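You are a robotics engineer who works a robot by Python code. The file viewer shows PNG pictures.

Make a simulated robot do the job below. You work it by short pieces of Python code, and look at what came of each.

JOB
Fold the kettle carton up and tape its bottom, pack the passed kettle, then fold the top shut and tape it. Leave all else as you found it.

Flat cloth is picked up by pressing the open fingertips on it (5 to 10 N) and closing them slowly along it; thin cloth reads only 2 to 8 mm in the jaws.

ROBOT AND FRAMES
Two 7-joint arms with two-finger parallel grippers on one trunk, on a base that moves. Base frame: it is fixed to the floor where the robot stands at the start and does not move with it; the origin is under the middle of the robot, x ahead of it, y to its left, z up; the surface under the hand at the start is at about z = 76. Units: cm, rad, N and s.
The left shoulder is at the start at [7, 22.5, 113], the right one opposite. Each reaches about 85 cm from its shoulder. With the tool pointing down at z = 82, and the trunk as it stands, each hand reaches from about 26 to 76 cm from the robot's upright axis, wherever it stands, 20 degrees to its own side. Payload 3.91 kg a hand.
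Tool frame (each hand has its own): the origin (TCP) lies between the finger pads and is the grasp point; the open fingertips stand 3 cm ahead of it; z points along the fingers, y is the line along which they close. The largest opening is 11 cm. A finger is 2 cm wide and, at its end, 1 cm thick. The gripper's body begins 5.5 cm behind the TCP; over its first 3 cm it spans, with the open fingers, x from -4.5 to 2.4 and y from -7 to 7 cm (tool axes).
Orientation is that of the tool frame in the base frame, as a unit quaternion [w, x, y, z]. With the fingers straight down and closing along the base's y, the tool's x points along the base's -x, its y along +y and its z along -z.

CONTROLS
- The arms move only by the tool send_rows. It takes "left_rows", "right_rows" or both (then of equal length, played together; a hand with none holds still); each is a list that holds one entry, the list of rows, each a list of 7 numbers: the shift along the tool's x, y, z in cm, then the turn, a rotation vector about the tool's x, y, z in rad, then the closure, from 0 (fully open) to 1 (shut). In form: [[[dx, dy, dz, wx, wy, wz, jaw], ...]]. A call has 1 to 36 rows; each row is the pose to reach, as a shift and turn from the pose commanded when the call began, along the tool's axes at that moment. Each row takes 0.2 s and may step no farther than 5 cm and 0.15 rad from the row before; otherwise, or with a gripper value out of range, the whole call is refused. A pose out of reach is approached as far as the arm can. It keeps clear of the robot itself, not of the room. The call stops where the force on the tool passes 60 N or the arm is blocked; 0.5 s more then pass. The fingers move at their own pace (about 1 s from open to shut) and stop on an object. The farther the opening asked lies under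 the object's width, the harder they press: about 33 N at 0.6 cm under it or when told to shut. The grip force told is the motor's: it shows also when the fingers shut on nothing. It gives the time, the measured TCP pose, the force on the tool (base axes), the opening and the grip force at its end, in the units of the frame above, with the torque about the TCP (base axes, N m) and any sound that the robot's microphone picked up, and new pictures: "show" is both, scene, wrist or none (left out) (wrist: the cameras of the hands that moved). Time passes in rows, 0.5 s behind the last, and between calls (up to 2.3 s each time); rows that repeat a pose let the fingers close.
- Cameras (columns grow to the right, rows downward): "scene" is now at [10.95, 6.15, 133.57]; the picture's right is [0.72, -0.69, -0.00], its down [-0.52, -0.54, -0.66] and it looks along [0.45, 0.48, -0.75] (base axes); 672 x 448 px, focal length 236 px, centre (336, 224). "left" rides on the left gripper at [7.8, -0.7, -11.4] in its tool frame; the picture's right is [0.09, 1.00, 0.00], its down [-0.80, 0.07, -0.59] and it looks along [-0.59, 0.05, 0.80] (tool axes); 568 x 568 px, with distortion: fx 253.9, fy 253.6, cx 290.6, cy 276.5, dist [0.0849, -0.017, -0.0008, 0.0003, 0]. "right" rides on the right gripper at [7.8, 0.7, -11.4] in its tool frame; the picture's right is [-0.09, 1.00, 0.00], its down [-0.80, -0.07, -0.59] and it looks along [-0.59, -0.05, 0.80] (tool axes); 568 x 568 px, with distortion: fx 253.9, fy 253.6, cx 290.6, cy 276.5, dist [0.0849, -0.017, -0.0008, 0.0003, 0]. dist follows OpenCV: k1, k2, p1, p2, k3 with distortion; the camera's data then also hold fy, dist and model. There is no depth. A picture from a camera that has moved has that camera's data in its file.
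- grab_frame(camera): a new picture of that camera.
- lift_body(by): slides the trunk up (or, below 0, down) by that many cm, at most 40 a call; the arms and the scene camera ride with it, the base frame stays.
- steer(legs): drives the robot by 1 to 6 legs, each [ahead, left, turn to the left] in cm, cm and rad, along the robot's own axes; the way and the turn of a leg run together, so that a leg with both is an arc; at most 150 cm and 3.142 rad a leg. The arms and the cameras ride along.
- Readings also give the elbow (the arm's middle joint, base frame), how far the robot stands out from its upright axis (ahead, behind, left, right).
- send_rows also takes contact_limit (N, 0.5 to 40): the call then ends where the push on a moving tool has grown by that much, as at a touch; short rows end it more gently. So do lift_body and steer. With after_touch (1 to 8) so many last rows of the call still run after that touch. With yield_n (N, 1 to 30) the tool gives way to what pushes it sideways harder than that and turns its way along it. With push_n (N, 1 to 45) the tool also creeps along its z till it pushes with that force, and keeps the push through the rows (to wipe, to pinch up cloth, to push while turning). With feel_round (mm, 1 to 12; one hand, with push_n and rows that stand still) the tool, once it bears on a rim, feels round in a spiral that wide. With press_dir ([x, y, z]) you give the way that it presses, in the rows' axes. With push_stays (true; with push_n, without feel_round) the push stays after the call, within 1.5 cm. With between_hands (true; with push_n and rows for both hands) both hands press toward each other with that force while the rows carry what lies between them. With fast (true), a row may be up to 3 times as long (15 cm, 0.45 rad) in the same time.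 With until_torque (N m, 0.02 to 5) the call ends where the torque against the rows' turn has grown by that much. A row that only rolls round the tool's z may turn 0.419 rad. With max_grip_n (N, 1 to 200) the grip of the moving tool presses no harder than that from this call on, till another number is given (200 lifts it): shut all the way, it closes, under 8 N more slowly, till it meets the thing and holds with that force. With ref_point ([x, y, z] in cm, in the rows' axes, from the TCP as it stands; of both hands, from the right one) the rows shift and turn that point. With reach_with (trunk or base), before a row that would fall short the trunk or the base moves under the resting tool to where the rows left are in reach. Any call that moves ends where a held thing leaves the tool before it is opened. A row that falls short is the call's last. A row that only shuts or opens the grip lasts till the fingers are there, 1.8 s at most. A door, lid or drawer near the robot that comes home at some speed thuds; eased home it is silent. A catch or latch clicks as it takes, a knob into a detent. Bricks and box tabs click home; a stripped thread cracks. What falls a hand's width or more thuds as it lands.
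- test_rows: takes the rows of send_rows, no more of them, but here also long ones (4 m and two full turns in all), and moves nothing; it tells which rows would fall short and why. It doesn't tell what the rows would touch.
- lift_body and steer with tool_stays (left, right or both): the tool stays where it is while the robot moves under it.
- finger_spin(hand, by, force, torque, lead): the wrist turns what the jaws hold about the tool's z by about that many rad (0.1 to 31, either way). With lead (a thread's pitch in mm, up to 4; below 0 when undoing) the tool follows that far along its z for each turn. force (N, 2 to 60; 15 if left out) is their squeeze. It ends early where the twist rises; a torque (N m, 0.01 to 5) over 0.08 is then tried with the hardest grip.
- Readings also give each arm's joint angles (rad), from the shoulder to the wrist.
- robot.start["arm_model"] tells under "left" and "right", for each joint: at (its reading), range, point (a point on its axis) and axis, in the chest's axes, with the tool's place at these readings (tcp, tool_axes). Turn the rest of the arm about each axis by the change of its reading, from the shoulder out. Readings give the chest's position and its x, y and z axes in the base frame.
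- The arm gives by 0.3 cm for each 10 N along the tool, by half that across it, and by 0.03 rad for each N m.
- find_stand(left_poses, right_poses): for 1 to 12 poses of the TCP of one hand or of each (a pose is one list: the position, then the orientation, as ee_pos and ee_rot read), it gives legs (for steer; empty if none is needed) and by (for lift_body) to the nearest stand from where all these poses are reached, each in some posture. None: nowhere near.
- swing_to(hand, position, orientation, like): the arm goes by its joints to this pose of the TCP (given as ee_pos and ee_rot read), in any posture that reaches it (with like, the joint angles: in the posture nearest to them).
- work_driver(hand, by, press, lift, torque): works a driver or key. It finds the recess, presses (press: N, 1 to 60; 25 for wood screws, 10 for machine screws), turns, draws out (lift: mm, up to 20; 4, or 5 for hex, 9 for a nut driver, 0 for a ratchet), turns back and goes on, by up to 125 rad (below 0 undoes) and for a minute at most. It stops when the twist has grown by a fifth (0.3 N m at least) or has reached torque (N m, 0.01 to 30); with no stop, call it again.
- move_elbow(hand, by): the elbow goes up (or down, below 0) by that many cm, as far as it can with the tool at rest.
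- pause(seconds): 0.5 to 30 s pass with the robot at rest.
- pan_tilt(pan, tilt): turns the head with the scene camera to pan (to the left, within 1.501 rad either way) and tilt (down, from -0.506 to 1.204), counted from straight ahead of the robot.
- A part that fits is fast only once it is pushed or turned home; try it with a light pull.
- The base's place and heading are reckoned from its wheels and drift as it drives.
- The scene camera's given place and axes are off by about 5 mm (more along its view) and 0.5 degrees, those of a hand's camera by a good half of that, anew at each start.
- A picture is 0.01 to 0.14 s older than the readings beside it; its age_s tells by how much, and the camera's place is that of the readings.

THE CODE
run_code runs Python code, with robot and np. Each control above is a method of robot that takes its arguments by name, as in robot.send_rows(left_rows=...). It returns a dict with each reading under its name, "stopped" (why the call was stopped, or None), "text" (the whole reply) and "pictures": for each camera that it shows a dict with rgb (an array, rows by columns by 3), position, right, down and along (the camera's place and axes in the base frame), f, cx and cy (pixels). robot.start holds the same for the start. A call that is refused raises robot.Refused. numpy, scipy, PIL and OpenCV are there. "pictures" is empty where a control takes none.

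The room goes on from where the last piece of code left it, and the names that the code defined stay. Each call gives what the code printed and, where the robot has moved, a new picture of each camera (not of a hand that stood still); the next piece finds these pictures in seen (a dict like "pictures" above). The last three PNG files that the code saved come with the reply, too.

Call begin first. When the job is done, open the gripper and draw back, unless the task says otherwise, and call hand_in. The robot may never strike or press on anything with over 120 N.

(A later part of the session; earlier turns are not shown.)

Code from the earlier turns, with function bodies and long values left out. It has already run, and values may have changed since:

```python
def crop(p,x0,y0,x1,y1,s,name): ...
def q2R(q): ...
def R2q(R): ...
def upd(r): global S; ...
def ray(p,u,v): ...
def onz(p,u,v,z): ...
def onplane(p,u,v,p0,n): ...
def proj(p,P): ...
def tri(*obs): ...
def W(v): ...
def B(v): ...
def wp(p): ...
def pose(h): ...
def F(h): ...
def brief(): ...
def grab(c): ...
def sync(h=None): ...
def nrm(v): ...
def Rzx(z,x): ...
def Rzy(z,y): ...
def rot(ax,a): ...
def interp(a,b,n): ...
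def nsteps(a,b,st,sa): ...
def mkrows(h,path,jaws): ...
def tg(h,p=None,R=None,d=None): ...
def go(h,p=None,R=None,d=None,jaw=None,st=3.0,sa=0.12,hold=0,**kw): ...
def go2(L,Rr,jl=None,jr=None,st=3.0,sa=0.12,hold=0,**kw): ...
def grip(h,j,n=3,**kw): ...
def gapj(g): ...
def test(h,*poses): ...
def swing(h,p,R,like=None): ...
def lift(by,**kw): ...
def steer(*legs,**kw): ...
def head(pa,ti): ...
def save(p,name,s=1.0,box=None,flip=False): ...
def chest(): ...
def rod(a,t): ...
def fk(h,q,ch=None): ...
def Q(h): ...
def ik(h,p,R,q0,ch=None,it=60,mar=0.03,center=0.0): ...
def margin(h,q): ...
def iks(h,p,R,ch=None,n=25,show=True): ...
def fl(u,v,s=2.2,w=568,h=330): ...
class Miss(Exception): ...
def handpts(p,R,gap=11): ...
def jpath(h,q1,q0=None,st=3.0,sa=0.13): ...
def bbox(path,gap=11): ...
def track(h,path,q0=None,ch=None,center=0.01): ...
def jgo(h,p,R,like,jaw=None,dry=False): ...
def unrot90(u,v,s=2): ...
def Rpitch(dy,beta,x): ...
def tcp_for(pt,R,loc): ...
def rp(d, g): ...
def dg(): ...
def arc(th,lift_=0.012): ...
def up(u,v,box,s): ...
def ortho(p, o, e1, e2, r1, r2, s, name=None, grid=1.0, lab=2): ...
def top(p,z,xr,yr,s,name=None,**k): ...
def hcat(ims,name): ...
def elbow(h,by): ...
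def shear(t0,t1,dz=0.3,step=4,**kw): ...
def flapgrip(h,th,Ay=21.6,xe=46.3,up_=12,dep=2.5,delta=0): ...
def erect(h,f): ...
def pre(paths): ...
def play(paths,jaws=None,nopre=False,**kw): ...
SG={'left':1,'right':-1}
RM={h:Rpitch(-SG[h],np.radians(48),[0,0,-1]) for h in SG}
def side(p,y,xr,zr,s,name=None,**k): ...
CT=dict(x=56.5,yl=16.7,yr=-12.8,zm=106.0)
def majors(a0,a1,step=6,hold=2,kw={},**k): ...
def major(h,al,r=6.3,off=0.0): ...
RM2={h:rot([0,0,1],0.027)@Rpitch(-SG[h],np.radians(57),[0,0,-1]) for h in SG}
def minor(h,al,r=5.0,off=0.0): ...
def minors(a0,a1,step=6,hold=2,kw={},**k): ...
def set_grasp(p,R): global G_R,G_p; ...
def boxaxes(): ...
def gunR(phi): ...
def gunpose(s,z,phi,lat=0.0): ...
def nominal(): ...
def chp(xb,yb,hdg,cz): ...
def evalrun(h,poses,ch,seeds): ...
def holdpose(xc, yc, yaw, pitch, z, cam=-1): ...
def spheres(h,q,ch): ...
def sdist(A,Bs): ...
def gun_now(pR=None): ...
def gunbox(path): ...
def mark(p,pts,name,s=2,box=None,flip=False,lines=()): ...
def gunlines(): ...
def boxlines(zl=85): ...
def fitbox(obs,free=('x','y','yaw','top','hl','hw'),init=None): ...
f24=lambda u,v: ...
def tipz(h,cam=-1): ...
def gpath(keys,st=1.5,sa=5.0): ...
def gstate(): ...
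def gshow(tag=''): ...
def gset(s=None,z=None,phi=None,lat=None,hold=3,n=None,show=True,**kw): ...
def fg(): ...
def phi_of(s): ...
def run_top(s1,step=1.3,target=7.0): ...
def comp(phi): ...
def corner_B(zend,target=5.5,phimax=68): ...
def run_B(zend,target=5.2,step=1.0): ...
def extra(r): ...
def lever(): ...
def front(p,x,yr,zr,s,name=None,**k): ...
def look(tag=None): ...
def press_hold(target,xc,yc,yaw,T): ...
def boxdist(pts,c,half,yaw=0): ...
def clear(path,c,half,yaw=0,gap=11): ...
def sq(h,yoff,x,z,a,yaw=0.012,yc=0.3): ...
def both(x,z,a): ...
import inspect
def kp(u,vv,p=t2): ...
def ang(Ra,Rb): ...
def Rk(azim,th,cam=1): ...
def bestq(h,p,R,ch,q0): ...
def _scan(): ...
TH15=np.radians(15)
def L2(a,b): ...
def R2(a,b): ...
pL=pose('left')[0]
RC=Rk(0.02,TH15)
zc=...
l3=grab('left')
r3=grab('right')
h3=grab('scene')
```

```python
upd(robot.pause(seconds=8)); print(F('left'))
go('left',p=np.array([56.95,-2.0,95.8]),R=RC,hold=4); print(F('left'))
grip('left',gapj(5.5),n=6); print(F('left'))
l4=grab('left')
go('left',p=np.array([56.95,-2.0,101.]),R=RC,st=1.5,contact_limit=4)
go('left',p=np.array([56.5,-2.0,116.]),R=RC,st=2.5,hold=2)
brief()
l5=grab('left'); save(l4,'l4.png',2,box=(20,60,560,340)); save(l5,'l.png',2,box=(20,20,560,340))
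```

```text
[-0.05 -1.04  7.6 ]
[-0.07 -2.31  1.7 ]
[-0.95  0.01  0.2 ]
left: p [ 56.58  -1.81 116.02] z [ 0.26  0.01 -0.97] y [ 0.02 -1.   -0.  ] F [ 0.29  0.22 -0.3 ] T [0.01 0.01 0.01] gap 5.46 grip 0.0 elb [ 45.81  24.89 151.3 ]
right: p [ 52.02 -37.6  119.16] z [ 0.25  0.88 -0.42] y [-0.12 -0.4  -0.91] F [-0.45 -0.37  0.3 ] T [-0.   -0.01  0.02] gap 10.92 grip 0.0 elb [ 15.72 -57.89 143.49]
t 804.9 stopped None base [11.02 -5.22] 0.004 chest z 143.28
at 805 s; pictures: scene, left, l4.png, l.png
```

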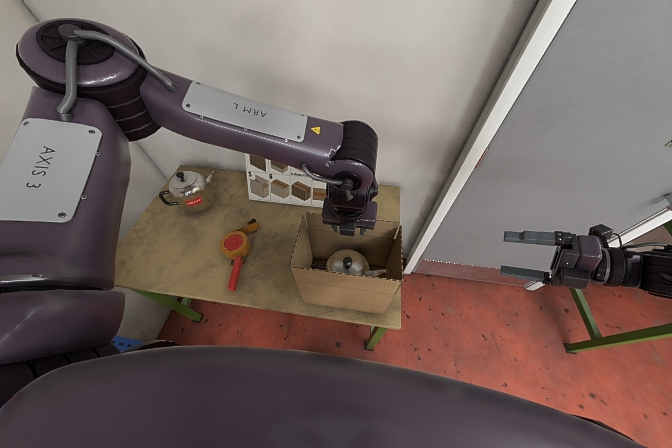

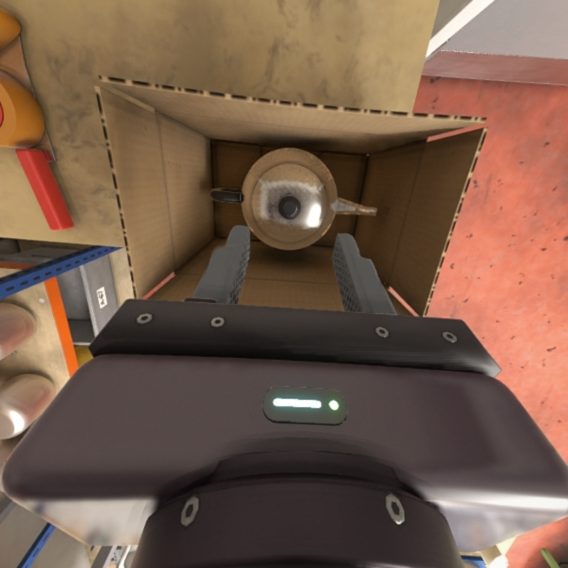

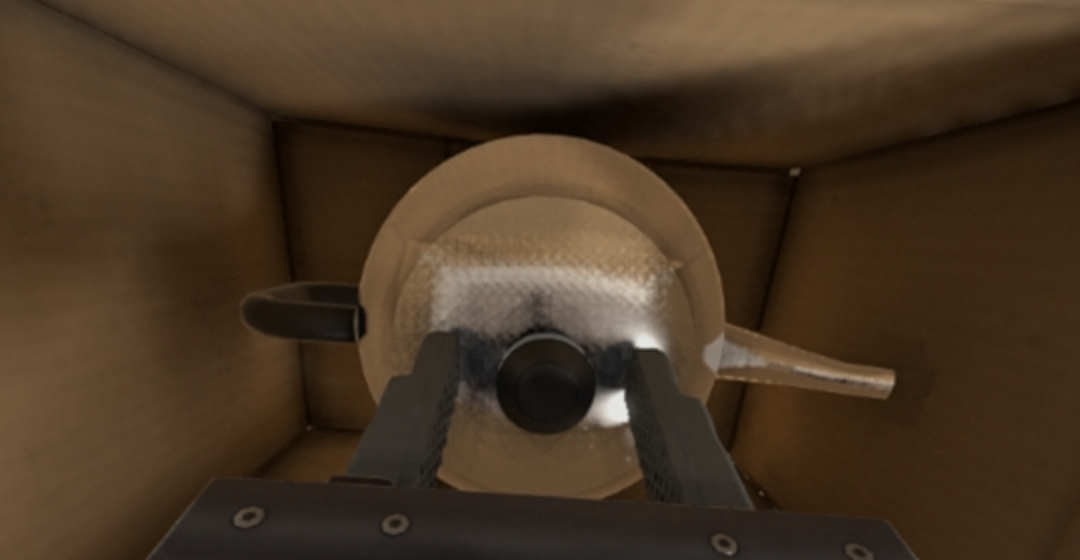

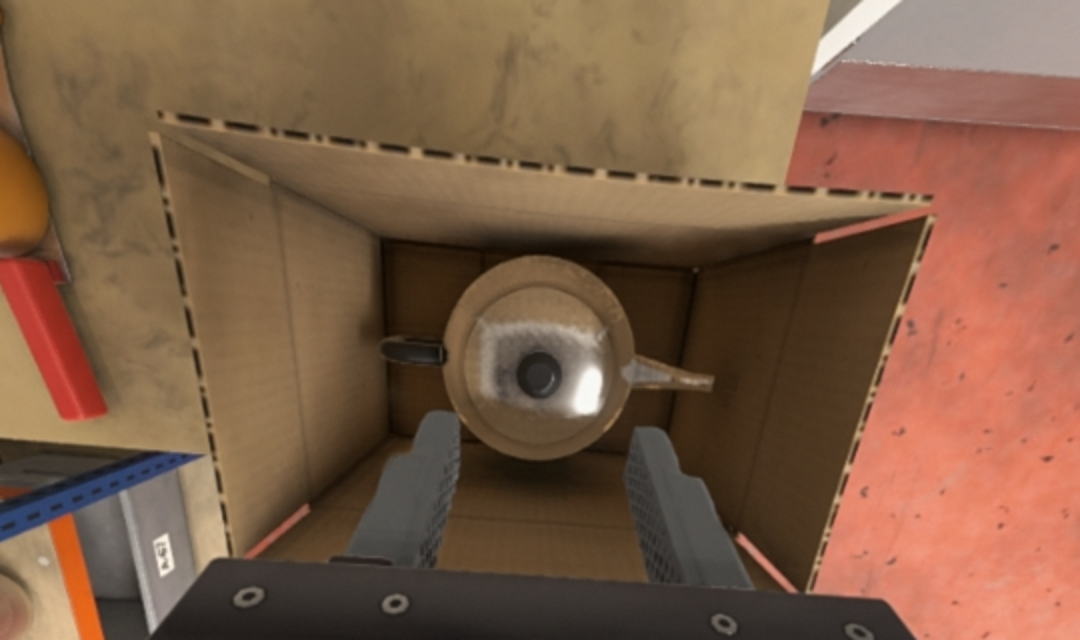

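```python
def L3(a,b): return (20+a/2-0.25,20+b/2-0.25)
print([np.round(onz(l5,*L3(*q_),97.2),2)[:2] for q_ in [(270,182),(816,241),(735,534),(309,509)]])
print([np.round(onz(l5,*L3(*q_),106.1),2)[:2] for q_ in [(160,115),(933,201)]],[np.round(onz(l5,*L3(*q_),105.7),2)[:2] for q_ in [(153,133),(932,217),(229,555),(814,590)]])
import linecache
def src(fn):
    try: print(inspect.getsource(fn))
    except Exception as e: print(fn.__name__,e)
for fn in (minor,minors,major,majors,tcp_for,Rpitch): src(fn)
print(CT,RM,RM2)
```

```text
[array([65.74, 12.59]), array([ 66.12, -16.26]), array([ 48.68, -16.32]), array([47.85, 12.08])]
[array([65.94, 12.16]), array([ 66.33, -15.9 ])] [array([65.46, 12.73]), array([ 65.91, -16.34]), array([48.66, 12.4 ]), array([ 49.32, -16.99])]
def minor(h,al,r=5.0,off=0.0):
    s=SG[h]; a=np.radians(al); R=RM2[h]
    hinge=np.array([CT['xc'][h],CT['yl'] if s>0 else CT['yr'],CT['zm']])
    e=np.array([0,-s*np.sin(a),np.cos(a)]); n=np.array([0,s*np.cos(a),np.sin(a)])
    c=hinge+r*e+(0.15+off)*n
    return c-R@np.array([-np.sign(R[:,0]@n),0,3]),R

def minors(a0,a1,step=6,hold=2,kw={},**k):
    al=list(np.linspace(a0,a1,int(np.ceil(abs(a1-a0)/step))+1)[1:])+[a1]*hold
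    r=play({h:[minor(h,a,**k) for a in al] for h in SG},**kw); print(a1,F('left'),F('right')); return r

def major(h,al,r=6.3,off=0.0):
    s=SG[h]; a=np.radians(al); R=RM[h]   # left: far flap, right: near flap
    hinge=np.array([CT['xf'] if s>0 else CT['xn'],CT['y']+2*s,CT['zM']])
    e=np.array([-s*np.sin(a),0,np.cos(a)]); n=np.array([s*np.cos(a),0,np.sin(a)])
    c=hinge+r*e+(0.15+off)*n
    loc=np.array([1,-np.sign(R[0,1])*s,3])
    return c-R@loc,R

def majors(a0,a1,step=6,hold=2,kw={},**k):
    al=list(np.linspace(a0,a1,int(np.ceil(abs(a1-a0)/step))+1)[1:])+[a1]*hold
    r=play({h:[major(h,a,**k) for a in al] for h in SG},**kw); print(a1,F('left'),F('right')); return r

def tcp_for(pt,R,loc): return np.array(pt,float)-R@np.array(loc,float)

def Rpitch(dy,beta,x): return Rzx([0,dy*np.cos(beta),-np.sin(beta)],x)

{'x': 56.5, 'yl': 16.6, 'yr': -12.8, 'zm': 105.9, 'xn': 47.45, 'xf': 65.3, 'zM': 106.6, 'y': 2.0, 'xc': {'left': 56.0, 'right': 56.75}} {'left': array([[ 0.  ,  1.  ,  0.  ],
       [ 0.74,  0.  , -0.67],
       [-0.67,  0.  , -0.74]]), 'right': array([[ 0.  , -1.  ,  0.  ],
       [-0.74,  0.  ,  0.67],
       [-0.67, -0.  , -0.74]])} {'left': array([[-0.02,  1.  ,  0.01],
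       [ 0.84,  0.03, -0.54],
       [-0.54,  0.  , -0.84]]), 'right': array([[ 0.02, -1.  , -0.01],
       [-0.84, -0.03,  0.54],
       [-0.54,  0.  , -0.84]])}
at 805 s; pictures: none, as the robot has not moved
```

```python
CT.update(x=57.25,yl=12.6,yr=-16.75,zm=97.0,xn=48.3,xf=66.15,zM=97.6,y=-2.05,xc={'left':57.0,'right':57.5})
for cz in (126,134):
    chx=chp(6,-2,0,cz)
    for h_ in SG:
        for al_,of_ in ((0,3),(135,0)):
            p_,R_=minor(h_,al_,off=of_); print(cz,h_,al_,np.round(p_,1)); r_=iks(h_,p_,R_,chx,n=8,show=False)
            for q_ in r_[:3]: print('    ',np.round(q_[0],2),round(q_[1],2))
print(Q('left'),Q('right'))
```

```text
126 left 0 [ 56.9  18.2 104. ]
     [ 1.76  1.02 -1.81  1.66 -1.09  0.53  0.79] 0.38
126 left 135 [57.   9.8 96.6]
     [ 1.53  0.85 -1.74  1.65 -0.93  0.34  0.9 ] 0.53
     [ 1.92  0.73 -2.32  1.71 -0.51  0.49  1.14] 0.25
126 right 0 [ 57.6 -22.4 104. ]
     [ 1.67  0.98 -1.68  1.59 -1.19  0.52  0.69] 0.28
126 right 135 [ 57.5 -13.9  96.6]
     [ 1.53  0.81 -1.73  1.6  -0.97  0.38  0.83] 0.5
     [ 1.88  0.72 -2.26  1.66 -0.57  0.52  1.06] 0.31
134 left 0 [ 56.9  18.2 104. ]
     [ 1.56  1.   -1.8   1.6  -0.97  0.45  0.72] 0.5
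134 left 135 [57.   9.8 96.6]
     [ 1.34  0.79 -1.73  1.53 -0.84  0.28  0.78] 0.62
     [ 1.7   0.68 -2.3   1.58 -0.43  0.42  1.05] 0.27
134 right 0 [ 57.6 -22.4 104. ]
     [ 1.55  0.95 -1.77  1.54 -1.02  0.47  0.64] 0.44
134 right 135 [ 57.5 -13.9  96.6]
     [ 1.36  0.75 -1.75  1.47 -0.87  0.32  0.73] 0.6
     [ 1.69  0.65 -2.29  1.54 -0.45  0.47  1.01] 0.28
[ 1.88  0.31 -1.95  1.9  -1.21 -0.08  0.01] [ 1.41  1.72 -1.77  1.87 -0.57  0.92 -0.84]
at 805 s; pictures: none, as the robot has not moved
```

```python
steer([-5,3.2,0]); sync()
pl_,Rl_=minor('left',0,off=5); pr_,Rr_=minor('right',0,off=5)
pl_=pl_+[0,0,10]; pr_=pr_+[0,0,10]
pa=interp(pose('left'),(pl_,Rl_),18); pb=interp(pose('right'),(pr_,Rr_),18)
cc=np.array([57.2,-2,91.2]); hh=np.array([9.1,14.8,15.2])
print(clear(pa,cc,hh,0,8),clear(pb,cc,hh,0,11))
test('left',(pl_,Rl_)); test('right',(pr_,Rr_))
```

```text
5.0 7.5
every row is in reach
every row is in reach
at 806 s; pictures: scene, right, left
```

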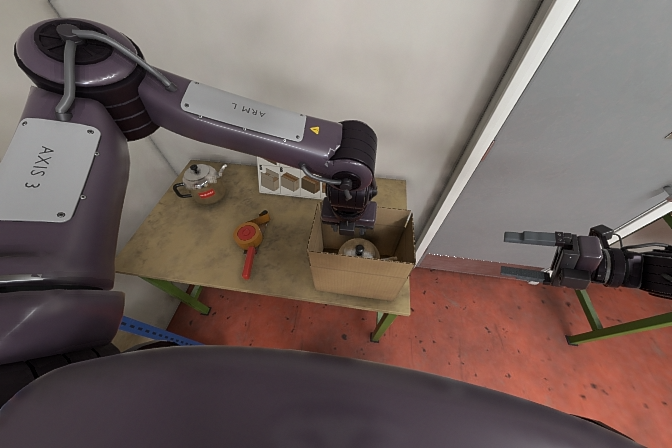

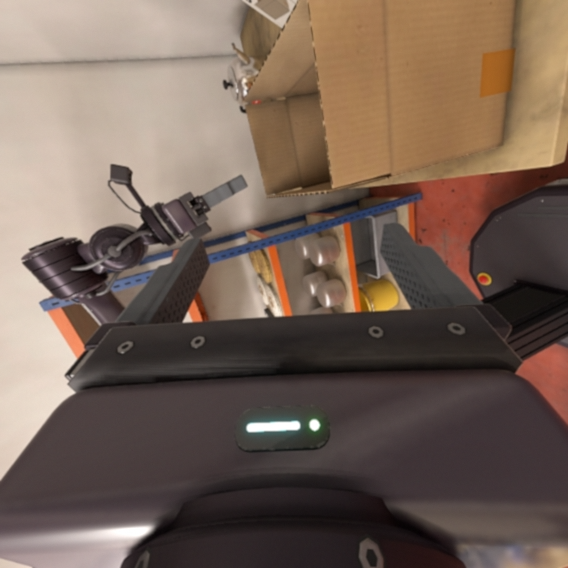

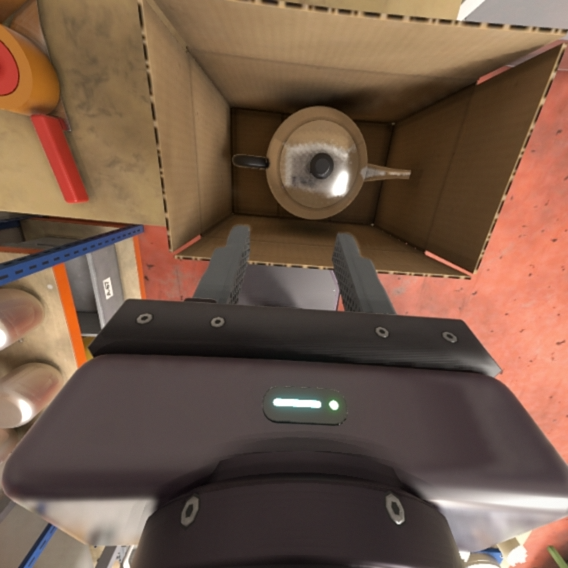

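```python
l6=grab('left')
print([np.round(onz(l6,*q_,97.2),2)[:2] for q_ in [(188,49),(478,83),(427,252),(200,236)]])
print([np.round(onz(l6,*q_,106.15),2)[:2] for q_ in [(177,256),(470,276)]],[np.round(onz(l6,*q_,105.75),2)[:2] for q_ in [(172,252),(143,10),(474,272),(565,45)]])
play({'left':pa+[pa[-1]],'right':pb+[pb[-1]]},{'left':gapj(7.5),'right':gapj(7.5)})
lift(-9.5); sync(); brief()
print(Q('left'),Q('right'))
hs=head(0.0,0.85)
```

```text
[array([65.81, 12.67]), array([ 66.04, -16.1 ]), array([ 48.52, -16.67]), array([47.9 , 12.41])]
[array([48.04, 11.78]), array([ 48.59, -15.99])] [array([48.25, 12.36]), array([64.74, 12.73]), array([ 48.9 , -16.53]), array([ 65.82, -16.22])]
left: p [ 57.39  20.04 104.26] z [ 0.01 -0.54 -0.84] y [ 1.    0.02 -0.01] F [-0.23 -0.66 -0.4 ] T [-0.03 -0.01  0.02] gap 7.47 grip 0.0 elb [ 30.16  45.31 133.35]
right: p [ 57.88 -24.46 104.19] z [-0.02  0.54 -0.84] y [-1.   -0.03 -0.  ] F [ 0.28 -0.1   0.  ] T [ 0.02  0.03 -0.03] gap 7.45 grip 0.1 elb [ 30.64 -48.62 132.33]
t 813.0 stopped None base [ 5.99 -2.19] 0.002 chest z 133.96
[ 1.57  1.02 -1.79  1.6  -1.01  0.46  0.68] [ 1.49  1.01 -1.66  1.53 -1.11  0.46  0.56]
at 814 s; pictures: scene, right, left
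```

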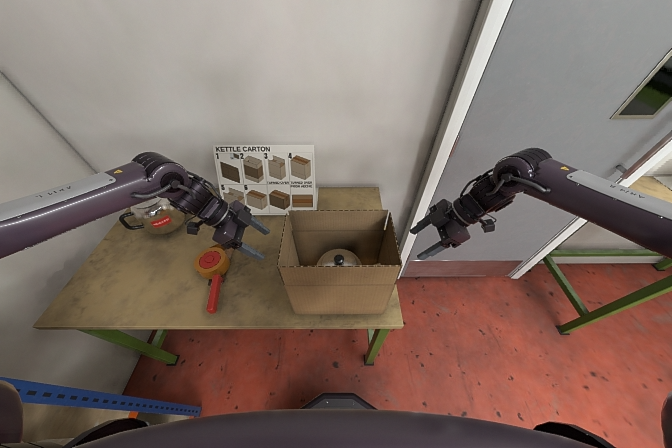

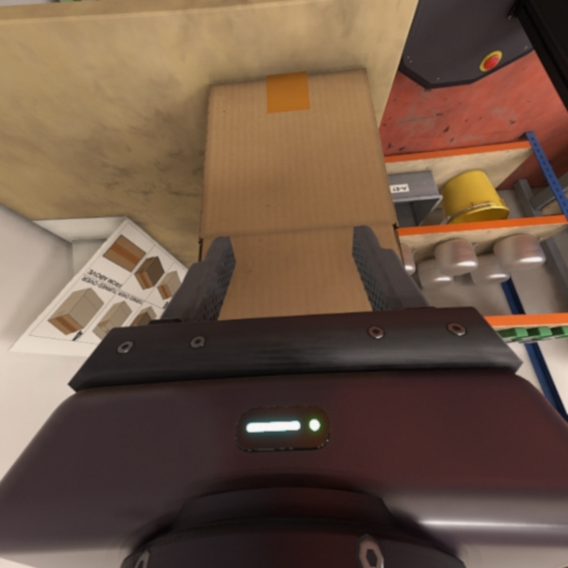

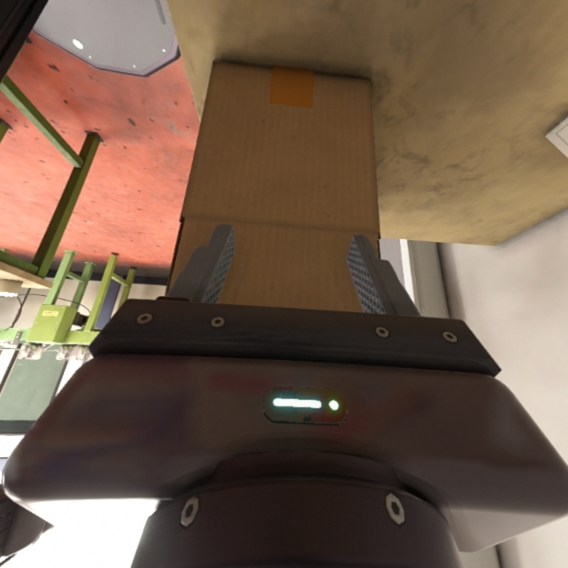

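```python
CT['xc']={'left':56.9,'right':57.35}
go2(minor('left',0,off=0.6),minor('right',0,off=0.6),st=1.5,hold=1)
print(F('left'),F('right'))
minors(0,45,step=9,hold=1,kw=dict(contact_limit=12))
minors(45,95,step=10,hold=1,kw=dict(contact_limit=10))
brief()
h3=grab('scene'); save(h3,'h.png',4,box=(240,180,440,330))
```

```text
[0.74 0.59 0.5 ] [-0.2  -0.57 -0.2 ]
45 [1.93 6.42 1.1 ] [-1.38 -5.45  3.8 ]
95 [-1.28  1.19  3.2 ] [ 1.43 -1.35  4.1 ]
left: p [57.01  8.52 99.96] z [ 0.01 -0.55 -0.84] y [1.   0.02 0.  ] F [-1.28  1.19  3.2 ] T [ 0.06  0.06 -0.12] gap 7.46 grip 0.1 elb [ 35.23  40.63 130.74]
right: p [ 57.31 -12.61 100.19] z [-0.01  0.55 -0.84] y [-1.   -0.02 -0.  ] F [ 1.43 -1.35  4.1 ] T [-0.01 -0.05 -0.05] gap 7.44 grip 0.1 elb [ 35.07 -44.32 129.18]
t 820.6 stopped None base [ 5.98 -2.19] 0.002 chest z 134.39
at 821 s; pictures: scene, right, left, h.png
```

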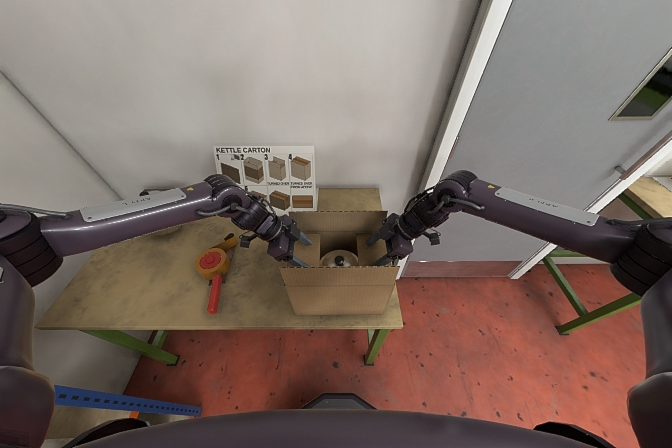

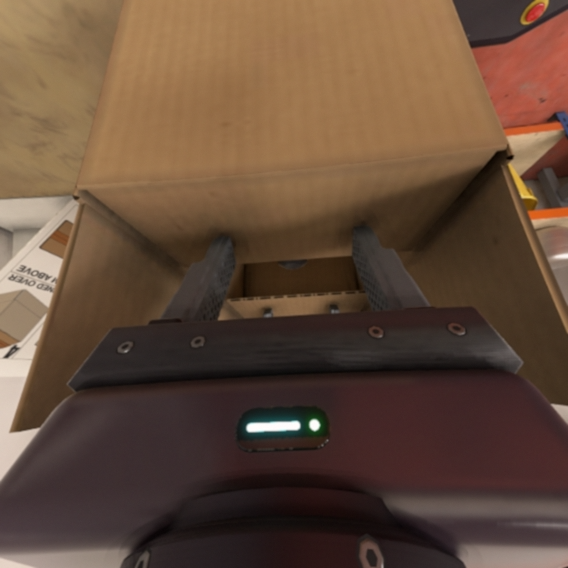

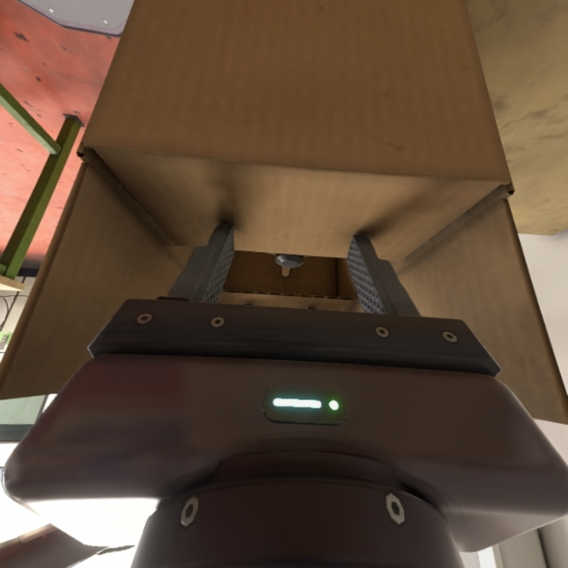

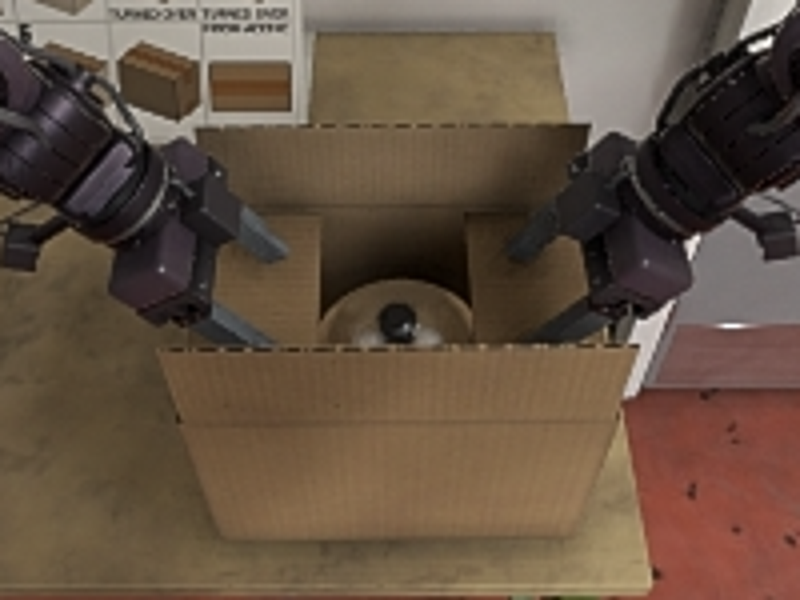

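```python
minors(95,126,step=8,hold=2,kw=dict(contact_limit=6))
upd(robot.pause(seconds=3)); print(F('left'),F('right'))
minors(126,60,step=11,hold=2)
upd(robot.pause(seconds=1))
l7=grab('left'); r7=grab('right'); h3=grab('scene'); save(h3,'h.png',4,box=(240,180,440,330))
```

```text
126 [ 0.41 -1.84  3.9 ] [0.13 2.18 4.8 ]
[ 1.01 -1.94  3.7 ] [0.95 2.42 3.1 ]
60 [-0.59  0.74 -0.1 ] [-0.63  0.01  0.1 ]
at 829 s; pictures: scene, right, left, h.png
```

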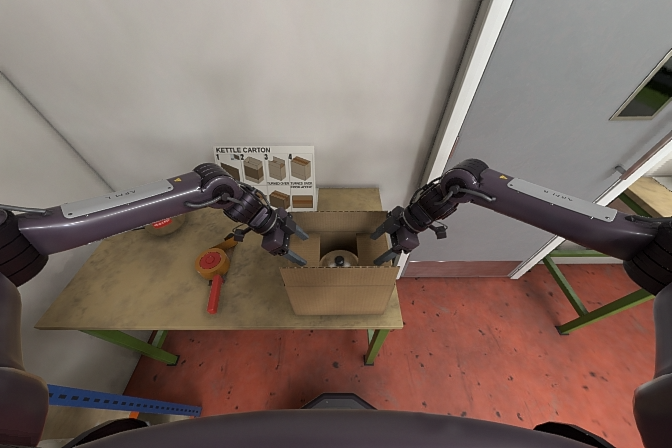

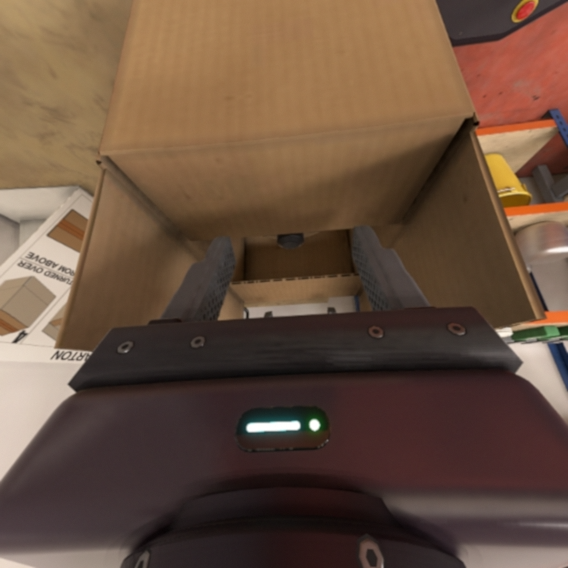

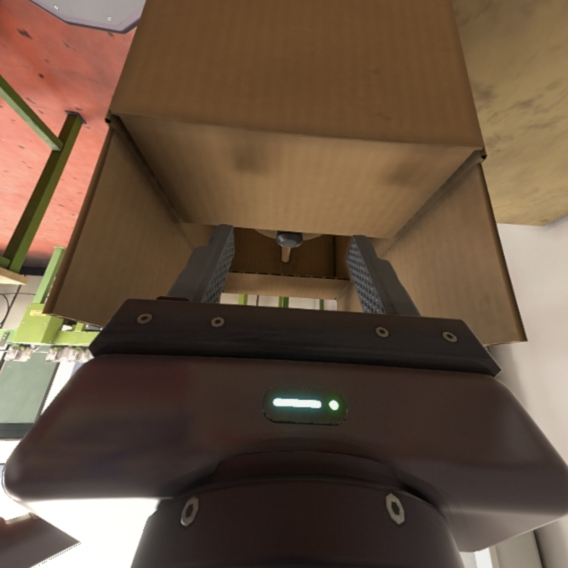

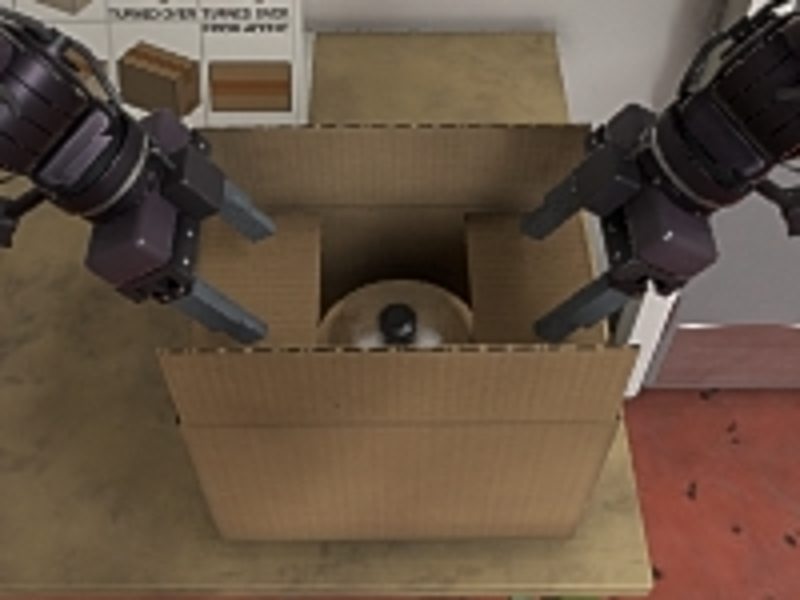

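```python
print(onplane(l7,290,231,np.array([0,3.95,0]),np.array([0,1.,0])),onplane(r7,290,233,np.array([0,-8.1,0]),np.array([0,1.,0])))
print(tri((l7,290,231),(r7,290,279)),tri((l7,290,275),(r7,290,233)))
for h_ in SG:
    for al_,of_ in ((0,2),(45,0),(92,0)):
        p_,R_=major(h_,al_,off=of_); print(h_,al_,np.round(p_,1)); r_=iks(h_,p_,R_,n=8,show=False)
        for q_ in r_[:2]: print('    ',np.round(q_[0],2),round(q_[1],2))
brief()
```

```text
[57.28  3.95 97.15] [57.38 -8.1  97.66]
(array([57.62,  3.91, 97.16]), [0.34, 0.34]) (array([57.86, -6.67, 96.88]), [0.45, 0.45])
left 0 [ 69.3   1.2 106.8]
     [ 1.54  0.38 -1.8   0.99 -0.83  0.67  0.83] 0.53
     [ 1.73  0.35 -2.24  1.11 -0.31  0.8   1.25] 0.33
left 45 [ 62.8   1.2 105.1]
     [ 1.46  0.58 -1.69  1.36 -0.82  0.45  0.89] 0.64
     [ 1.77  0.5  -2.24  1.43 -0.3   0.6   1.25] 0.32
left 92 [ 60.8   1.2 100.4]
     [ 1.35  0.6  -1.68  1.38 -0.77  0.39  0.84] 0.69
     [ 1.67  0.51 -2.22  1.45 -0.29  0.52  1.18] 0.34
right 0 [ 45.2  -5.3 106.8]
     [ 1.26  0.96 -1.5   2.12 -0.85  0.09  1.09] 0.4
     [ 1.95  0.81 -2.32  2.15 -0.34  0.2   1.3 ] 0.24
right 45 [ 51.6  -5.3 105.1]
     [ 1.3   0.84 -1.54  1.86 -0.85  0.19  0.99] 0.62
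     [ 1.86  0.71 -2.29  1.9  -0.32  0.32  1.27] 0.28
right 92 [ 53.6  -5.3 100.4]
     [ 1.23  0.77 -1.57  1.71 -0.8   0.19  0.89] 0.67
     [ 1.7   0.66 -2.24  1.75 -0.31  0.33  1.18] 0.33
left: p [ 57.08   9.15 102.68] z [ 0.02 -0.54 -0.84] y [1.   0.03 0.  ] F [ 0.44 -0.26  0.3 ] T [ 0.03 -0.    0.  ] gap 7.5 grip 0.1 elb [ 34.27  41.66 132.  ]
right: p [ 57.33 -13.33 102.8 ] z [-0.02  0.54 -0.84] y [-1.   -0.02  0.01] F [0.2  0.57 0.3 ] T [0.   0.01 0.01] gap 7.45 grip 0.1 elb [ 34.71 -45.18 130.17]
t 828.9 stopped None base [ 5.99 -2.19] 0.002 chest z 134.51
at 829 s; pictures: none, as the robot has not moved
```

```python
minors(60,128,step=10,hold=2,kw=dict(contact_limit=9))
upd(robot.pause(seconds=1.5))
minors(128,60,step=11,hold=2)
upd(robot.pause(seconds=1))
l7=grab('left'); r7=grab('right')
save(l7,'l.png',3,box=(150,170,430,310)); save(r7,'r.png',3,box=(150,170,430,310))
```

```text
128 [-0.89 -2.23  3.3 ] [0.08 3.26 2.8 ]
60 [ 1.01 -0.46 -0.6 ] [-0.12  0.25  0.8 ]
at 836 s; pictures: scene, l.png, r.png
```

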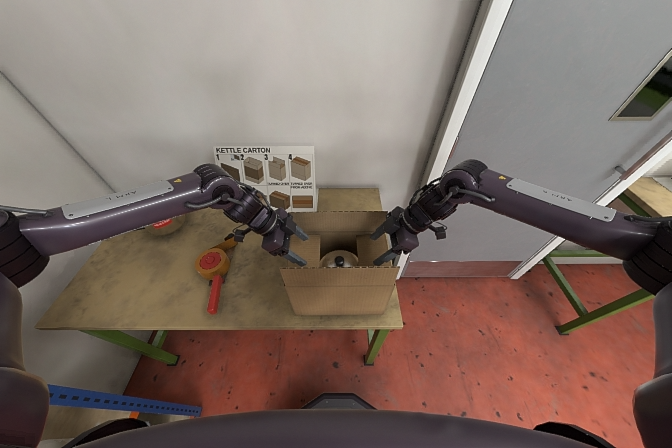

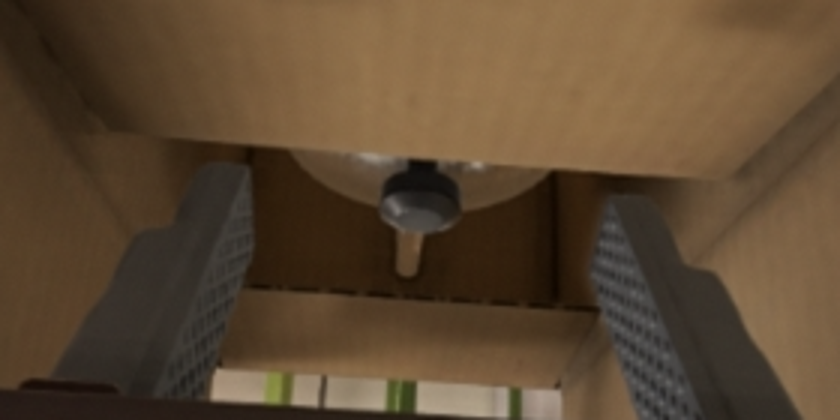

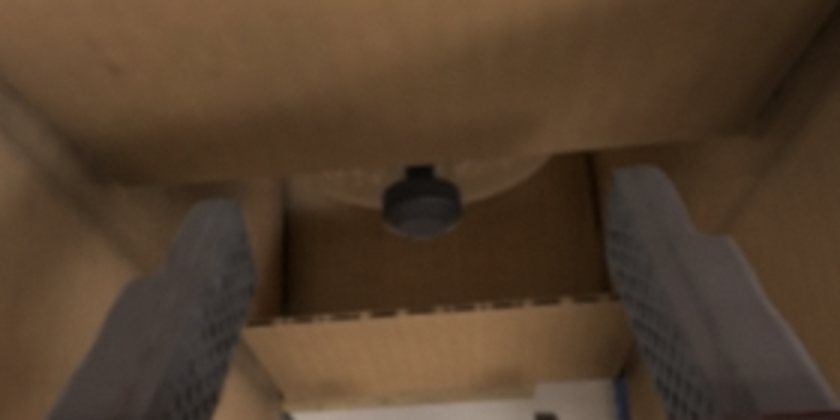

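```python
go2((np.array([57,12,112.5]),RM['left']),(np.array([57.3,-16,112.5]),RM['right']),jl=1.0,jr=1.0,st=2.0,hold=1)
a_=major('left',0,off=2); b_=major('right',0,off=2)
go2((a_[0]+[0,2,5.5],a_[1]),(b_[0]+[0,-2,5.5],b_[1]),st=3.0,hold=1)
go2(a_,b_,st=1.5,hold=1,contact_limit=5)
brief()
h3=grab('scene'); save(h3,'h.png',4,box=(240,170,440,330))
```

```text
left: p [ 69.36   1.13 106.81] z [ 0.   -0.67 -0.74] y [1. 0. 0.] F [-0.39 -0.5   0.2 ] T [-0.03 -0.01  0.01] gap 0.0 grip 26.1 elb [ 41.46  29.9  132.73]
right: p [ 45.13  -5.47 106.9 ] z [-0.    0.67 -0.74] y [-1.  0.  0.] F [0.2  0.57 0.8 ] T [-0.01 -0.02  0.01] gap 0.0 grip 25.9 elb [ 30.97 -48.04 129.23]
t 843.5 stopped None base [ 5.99 -2.19] 0.002 chest z 134.96
at 844 s; pictures: scene, right, left, h.png
```

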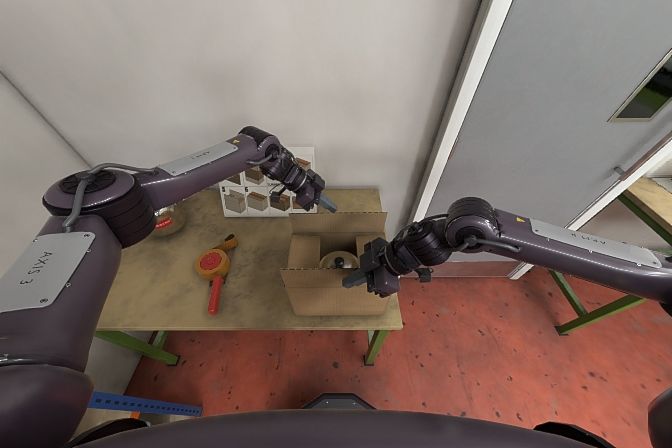

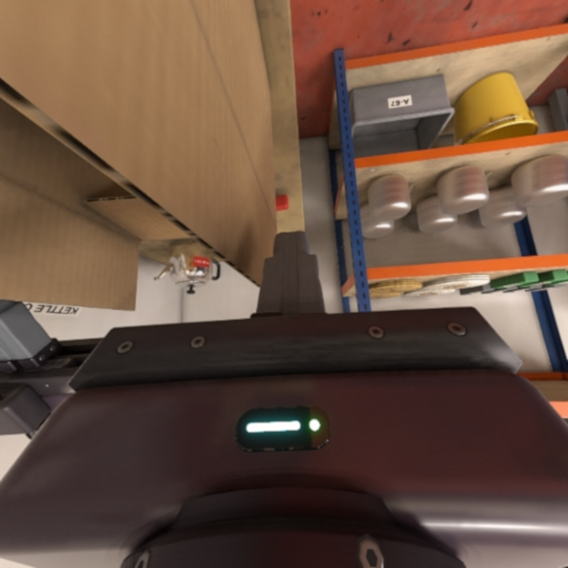

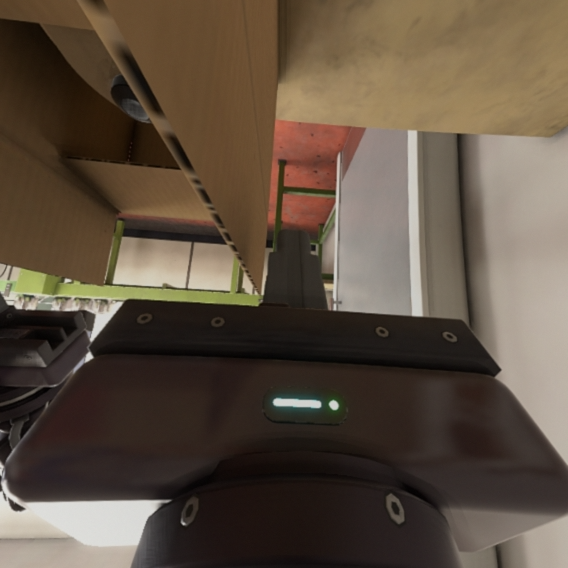

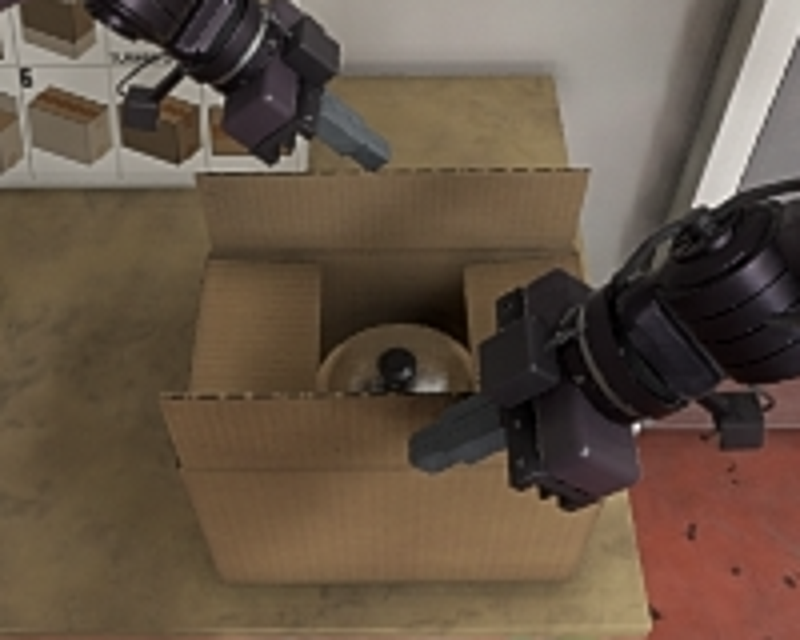

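```python
go2(major('left',0,off=0.4),major('right',0,off=0.4),st=1.0,hold=1)
for a0_,a1_ in ((0,24),(24,48),(48,70),(70,86)):
    r_=majors(a0_,a1_,step=6,hold=2,kw=dict(contact_limit=9))
    if r_['stopped'] or max(np.linalg.norm(F('left')),np.linalg.norm(F('right')))>11: break
brief()
h3=grab('scene'); save(h3,'h.png',4,box=(240,170,440,330))
```

```text
24 [ 7.11 -0.58 -1.  ] [-6.93 -0.43  2.2 ]
48 [4.46 0.34 4.1 ] [-4.98  1.21  5.2 ]
70 [-0.09  0.03  6.8 ] [-0.46  0.8   6.5 ]
86 [-3.48 -0.26  6.8 ] [3.22 1.63 5.9 ]
left: p [ 60.76   1.11 101.32] z [-0.   -0.67 -0.74] y [ 1. -0. -0.] F [-3.48 -0.26  6.8 ] T [-0.07  0.13 -0.05] gap 0.0 grip 26.3 elb [ 38.14  35.86 129.11]
right: p [ 53.73  -5.31 101.64] z [ 0.01  0.68 -0.74] y [-1.    0.   -0.01] F [3.22 1.63 5.9 ] T [ 0.11 -0.13 -0.05] gap 0.0 grip 26.2 elb [ 34.51 -44.05 127.39]
t 851.1 stopped None base [ 5.99 -2.19] 0.002 chest z 135.39
at 851 s; pictures: scene, right, left, h.png
```

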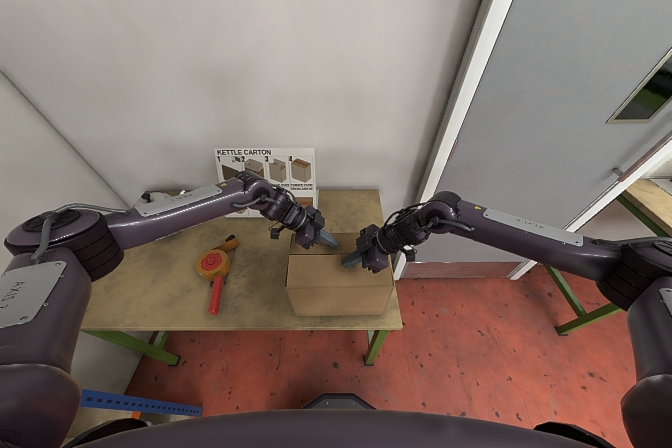

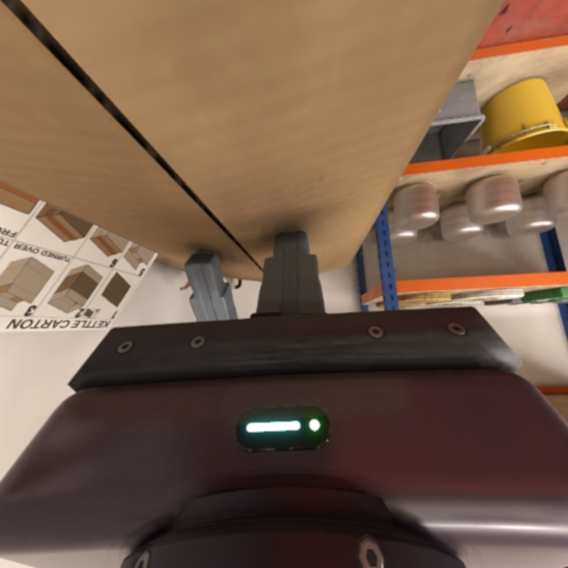

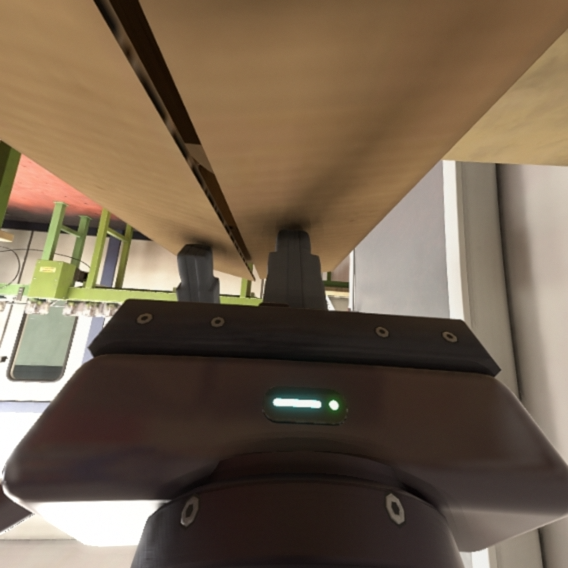

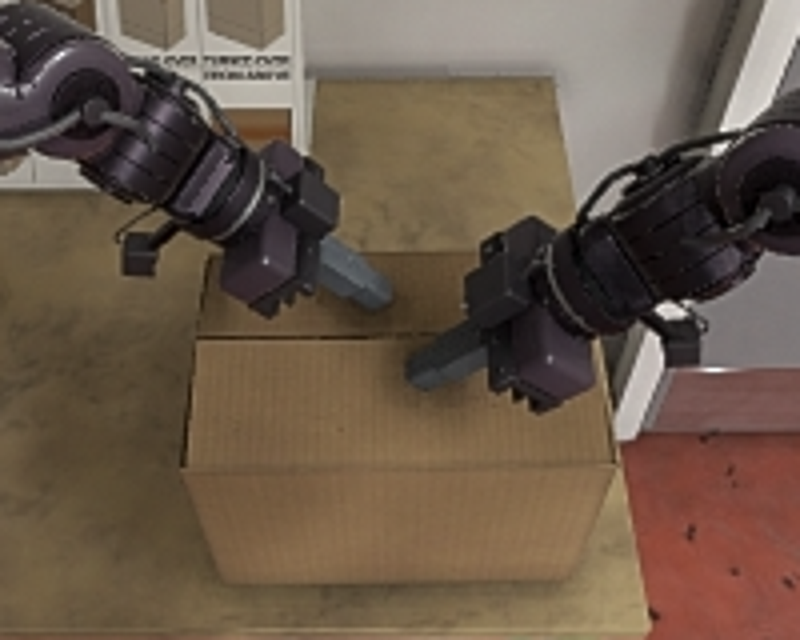

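```python
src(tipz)
pl0,Rl0=major('left',88); pr0,Rr0=major('right',88)
dzs={'left':0.,'right':0.}; done={'left':False,'right':False}
for i_ in range(9):
    go2((pl0+[0,0,dzs['left']],Rl0),(pr0+[0,0,dzs['right']],Rr0),hold=3)
    print([(h_,round(pose(h_)[0][2]-2.89,2),np.round(F(h_),1)) for h_ in SG])
    for h_ in SG:
        if F(h_)[2]>11.5 or pose(h_)[0][2]-2.89<97.1: done[h_]=True
        if not done[h_]: dzs[h_]-=0.2
    if all(done.values()): break
h3=grab('scene'); save(h3,'h.png',4,box=(240,170,440,330))
```

```text
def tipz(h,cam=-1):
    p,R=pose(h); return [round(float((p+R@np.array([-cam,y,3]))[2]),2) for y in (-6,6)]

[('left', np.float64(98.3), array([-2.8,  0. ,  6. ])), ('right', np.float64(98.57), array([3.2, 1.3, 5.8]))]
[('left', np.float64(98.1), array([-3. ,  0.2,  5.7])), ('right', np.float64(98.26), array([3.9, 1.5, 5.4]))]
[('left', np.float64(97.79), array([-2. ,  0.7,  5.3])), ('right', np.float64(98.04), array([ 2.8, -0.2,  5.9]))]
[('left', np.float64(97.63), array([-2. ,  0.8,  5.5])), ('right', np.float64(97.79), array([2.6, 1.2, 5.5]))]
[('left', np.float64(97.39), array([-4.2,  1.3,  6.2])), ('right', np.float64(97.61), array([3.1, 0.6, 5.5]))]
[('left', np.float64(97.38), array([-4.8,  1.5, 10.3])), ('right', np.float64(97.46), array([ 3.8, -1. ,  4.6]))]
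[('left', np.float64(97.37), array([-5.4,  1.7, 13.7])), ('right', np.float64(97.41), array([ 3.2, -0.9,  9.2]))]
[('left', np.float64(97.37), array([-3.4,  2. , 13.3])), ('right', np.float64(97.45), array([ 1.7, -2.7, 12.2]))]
at 858 s; pictures: scene, right, left, h.png
```

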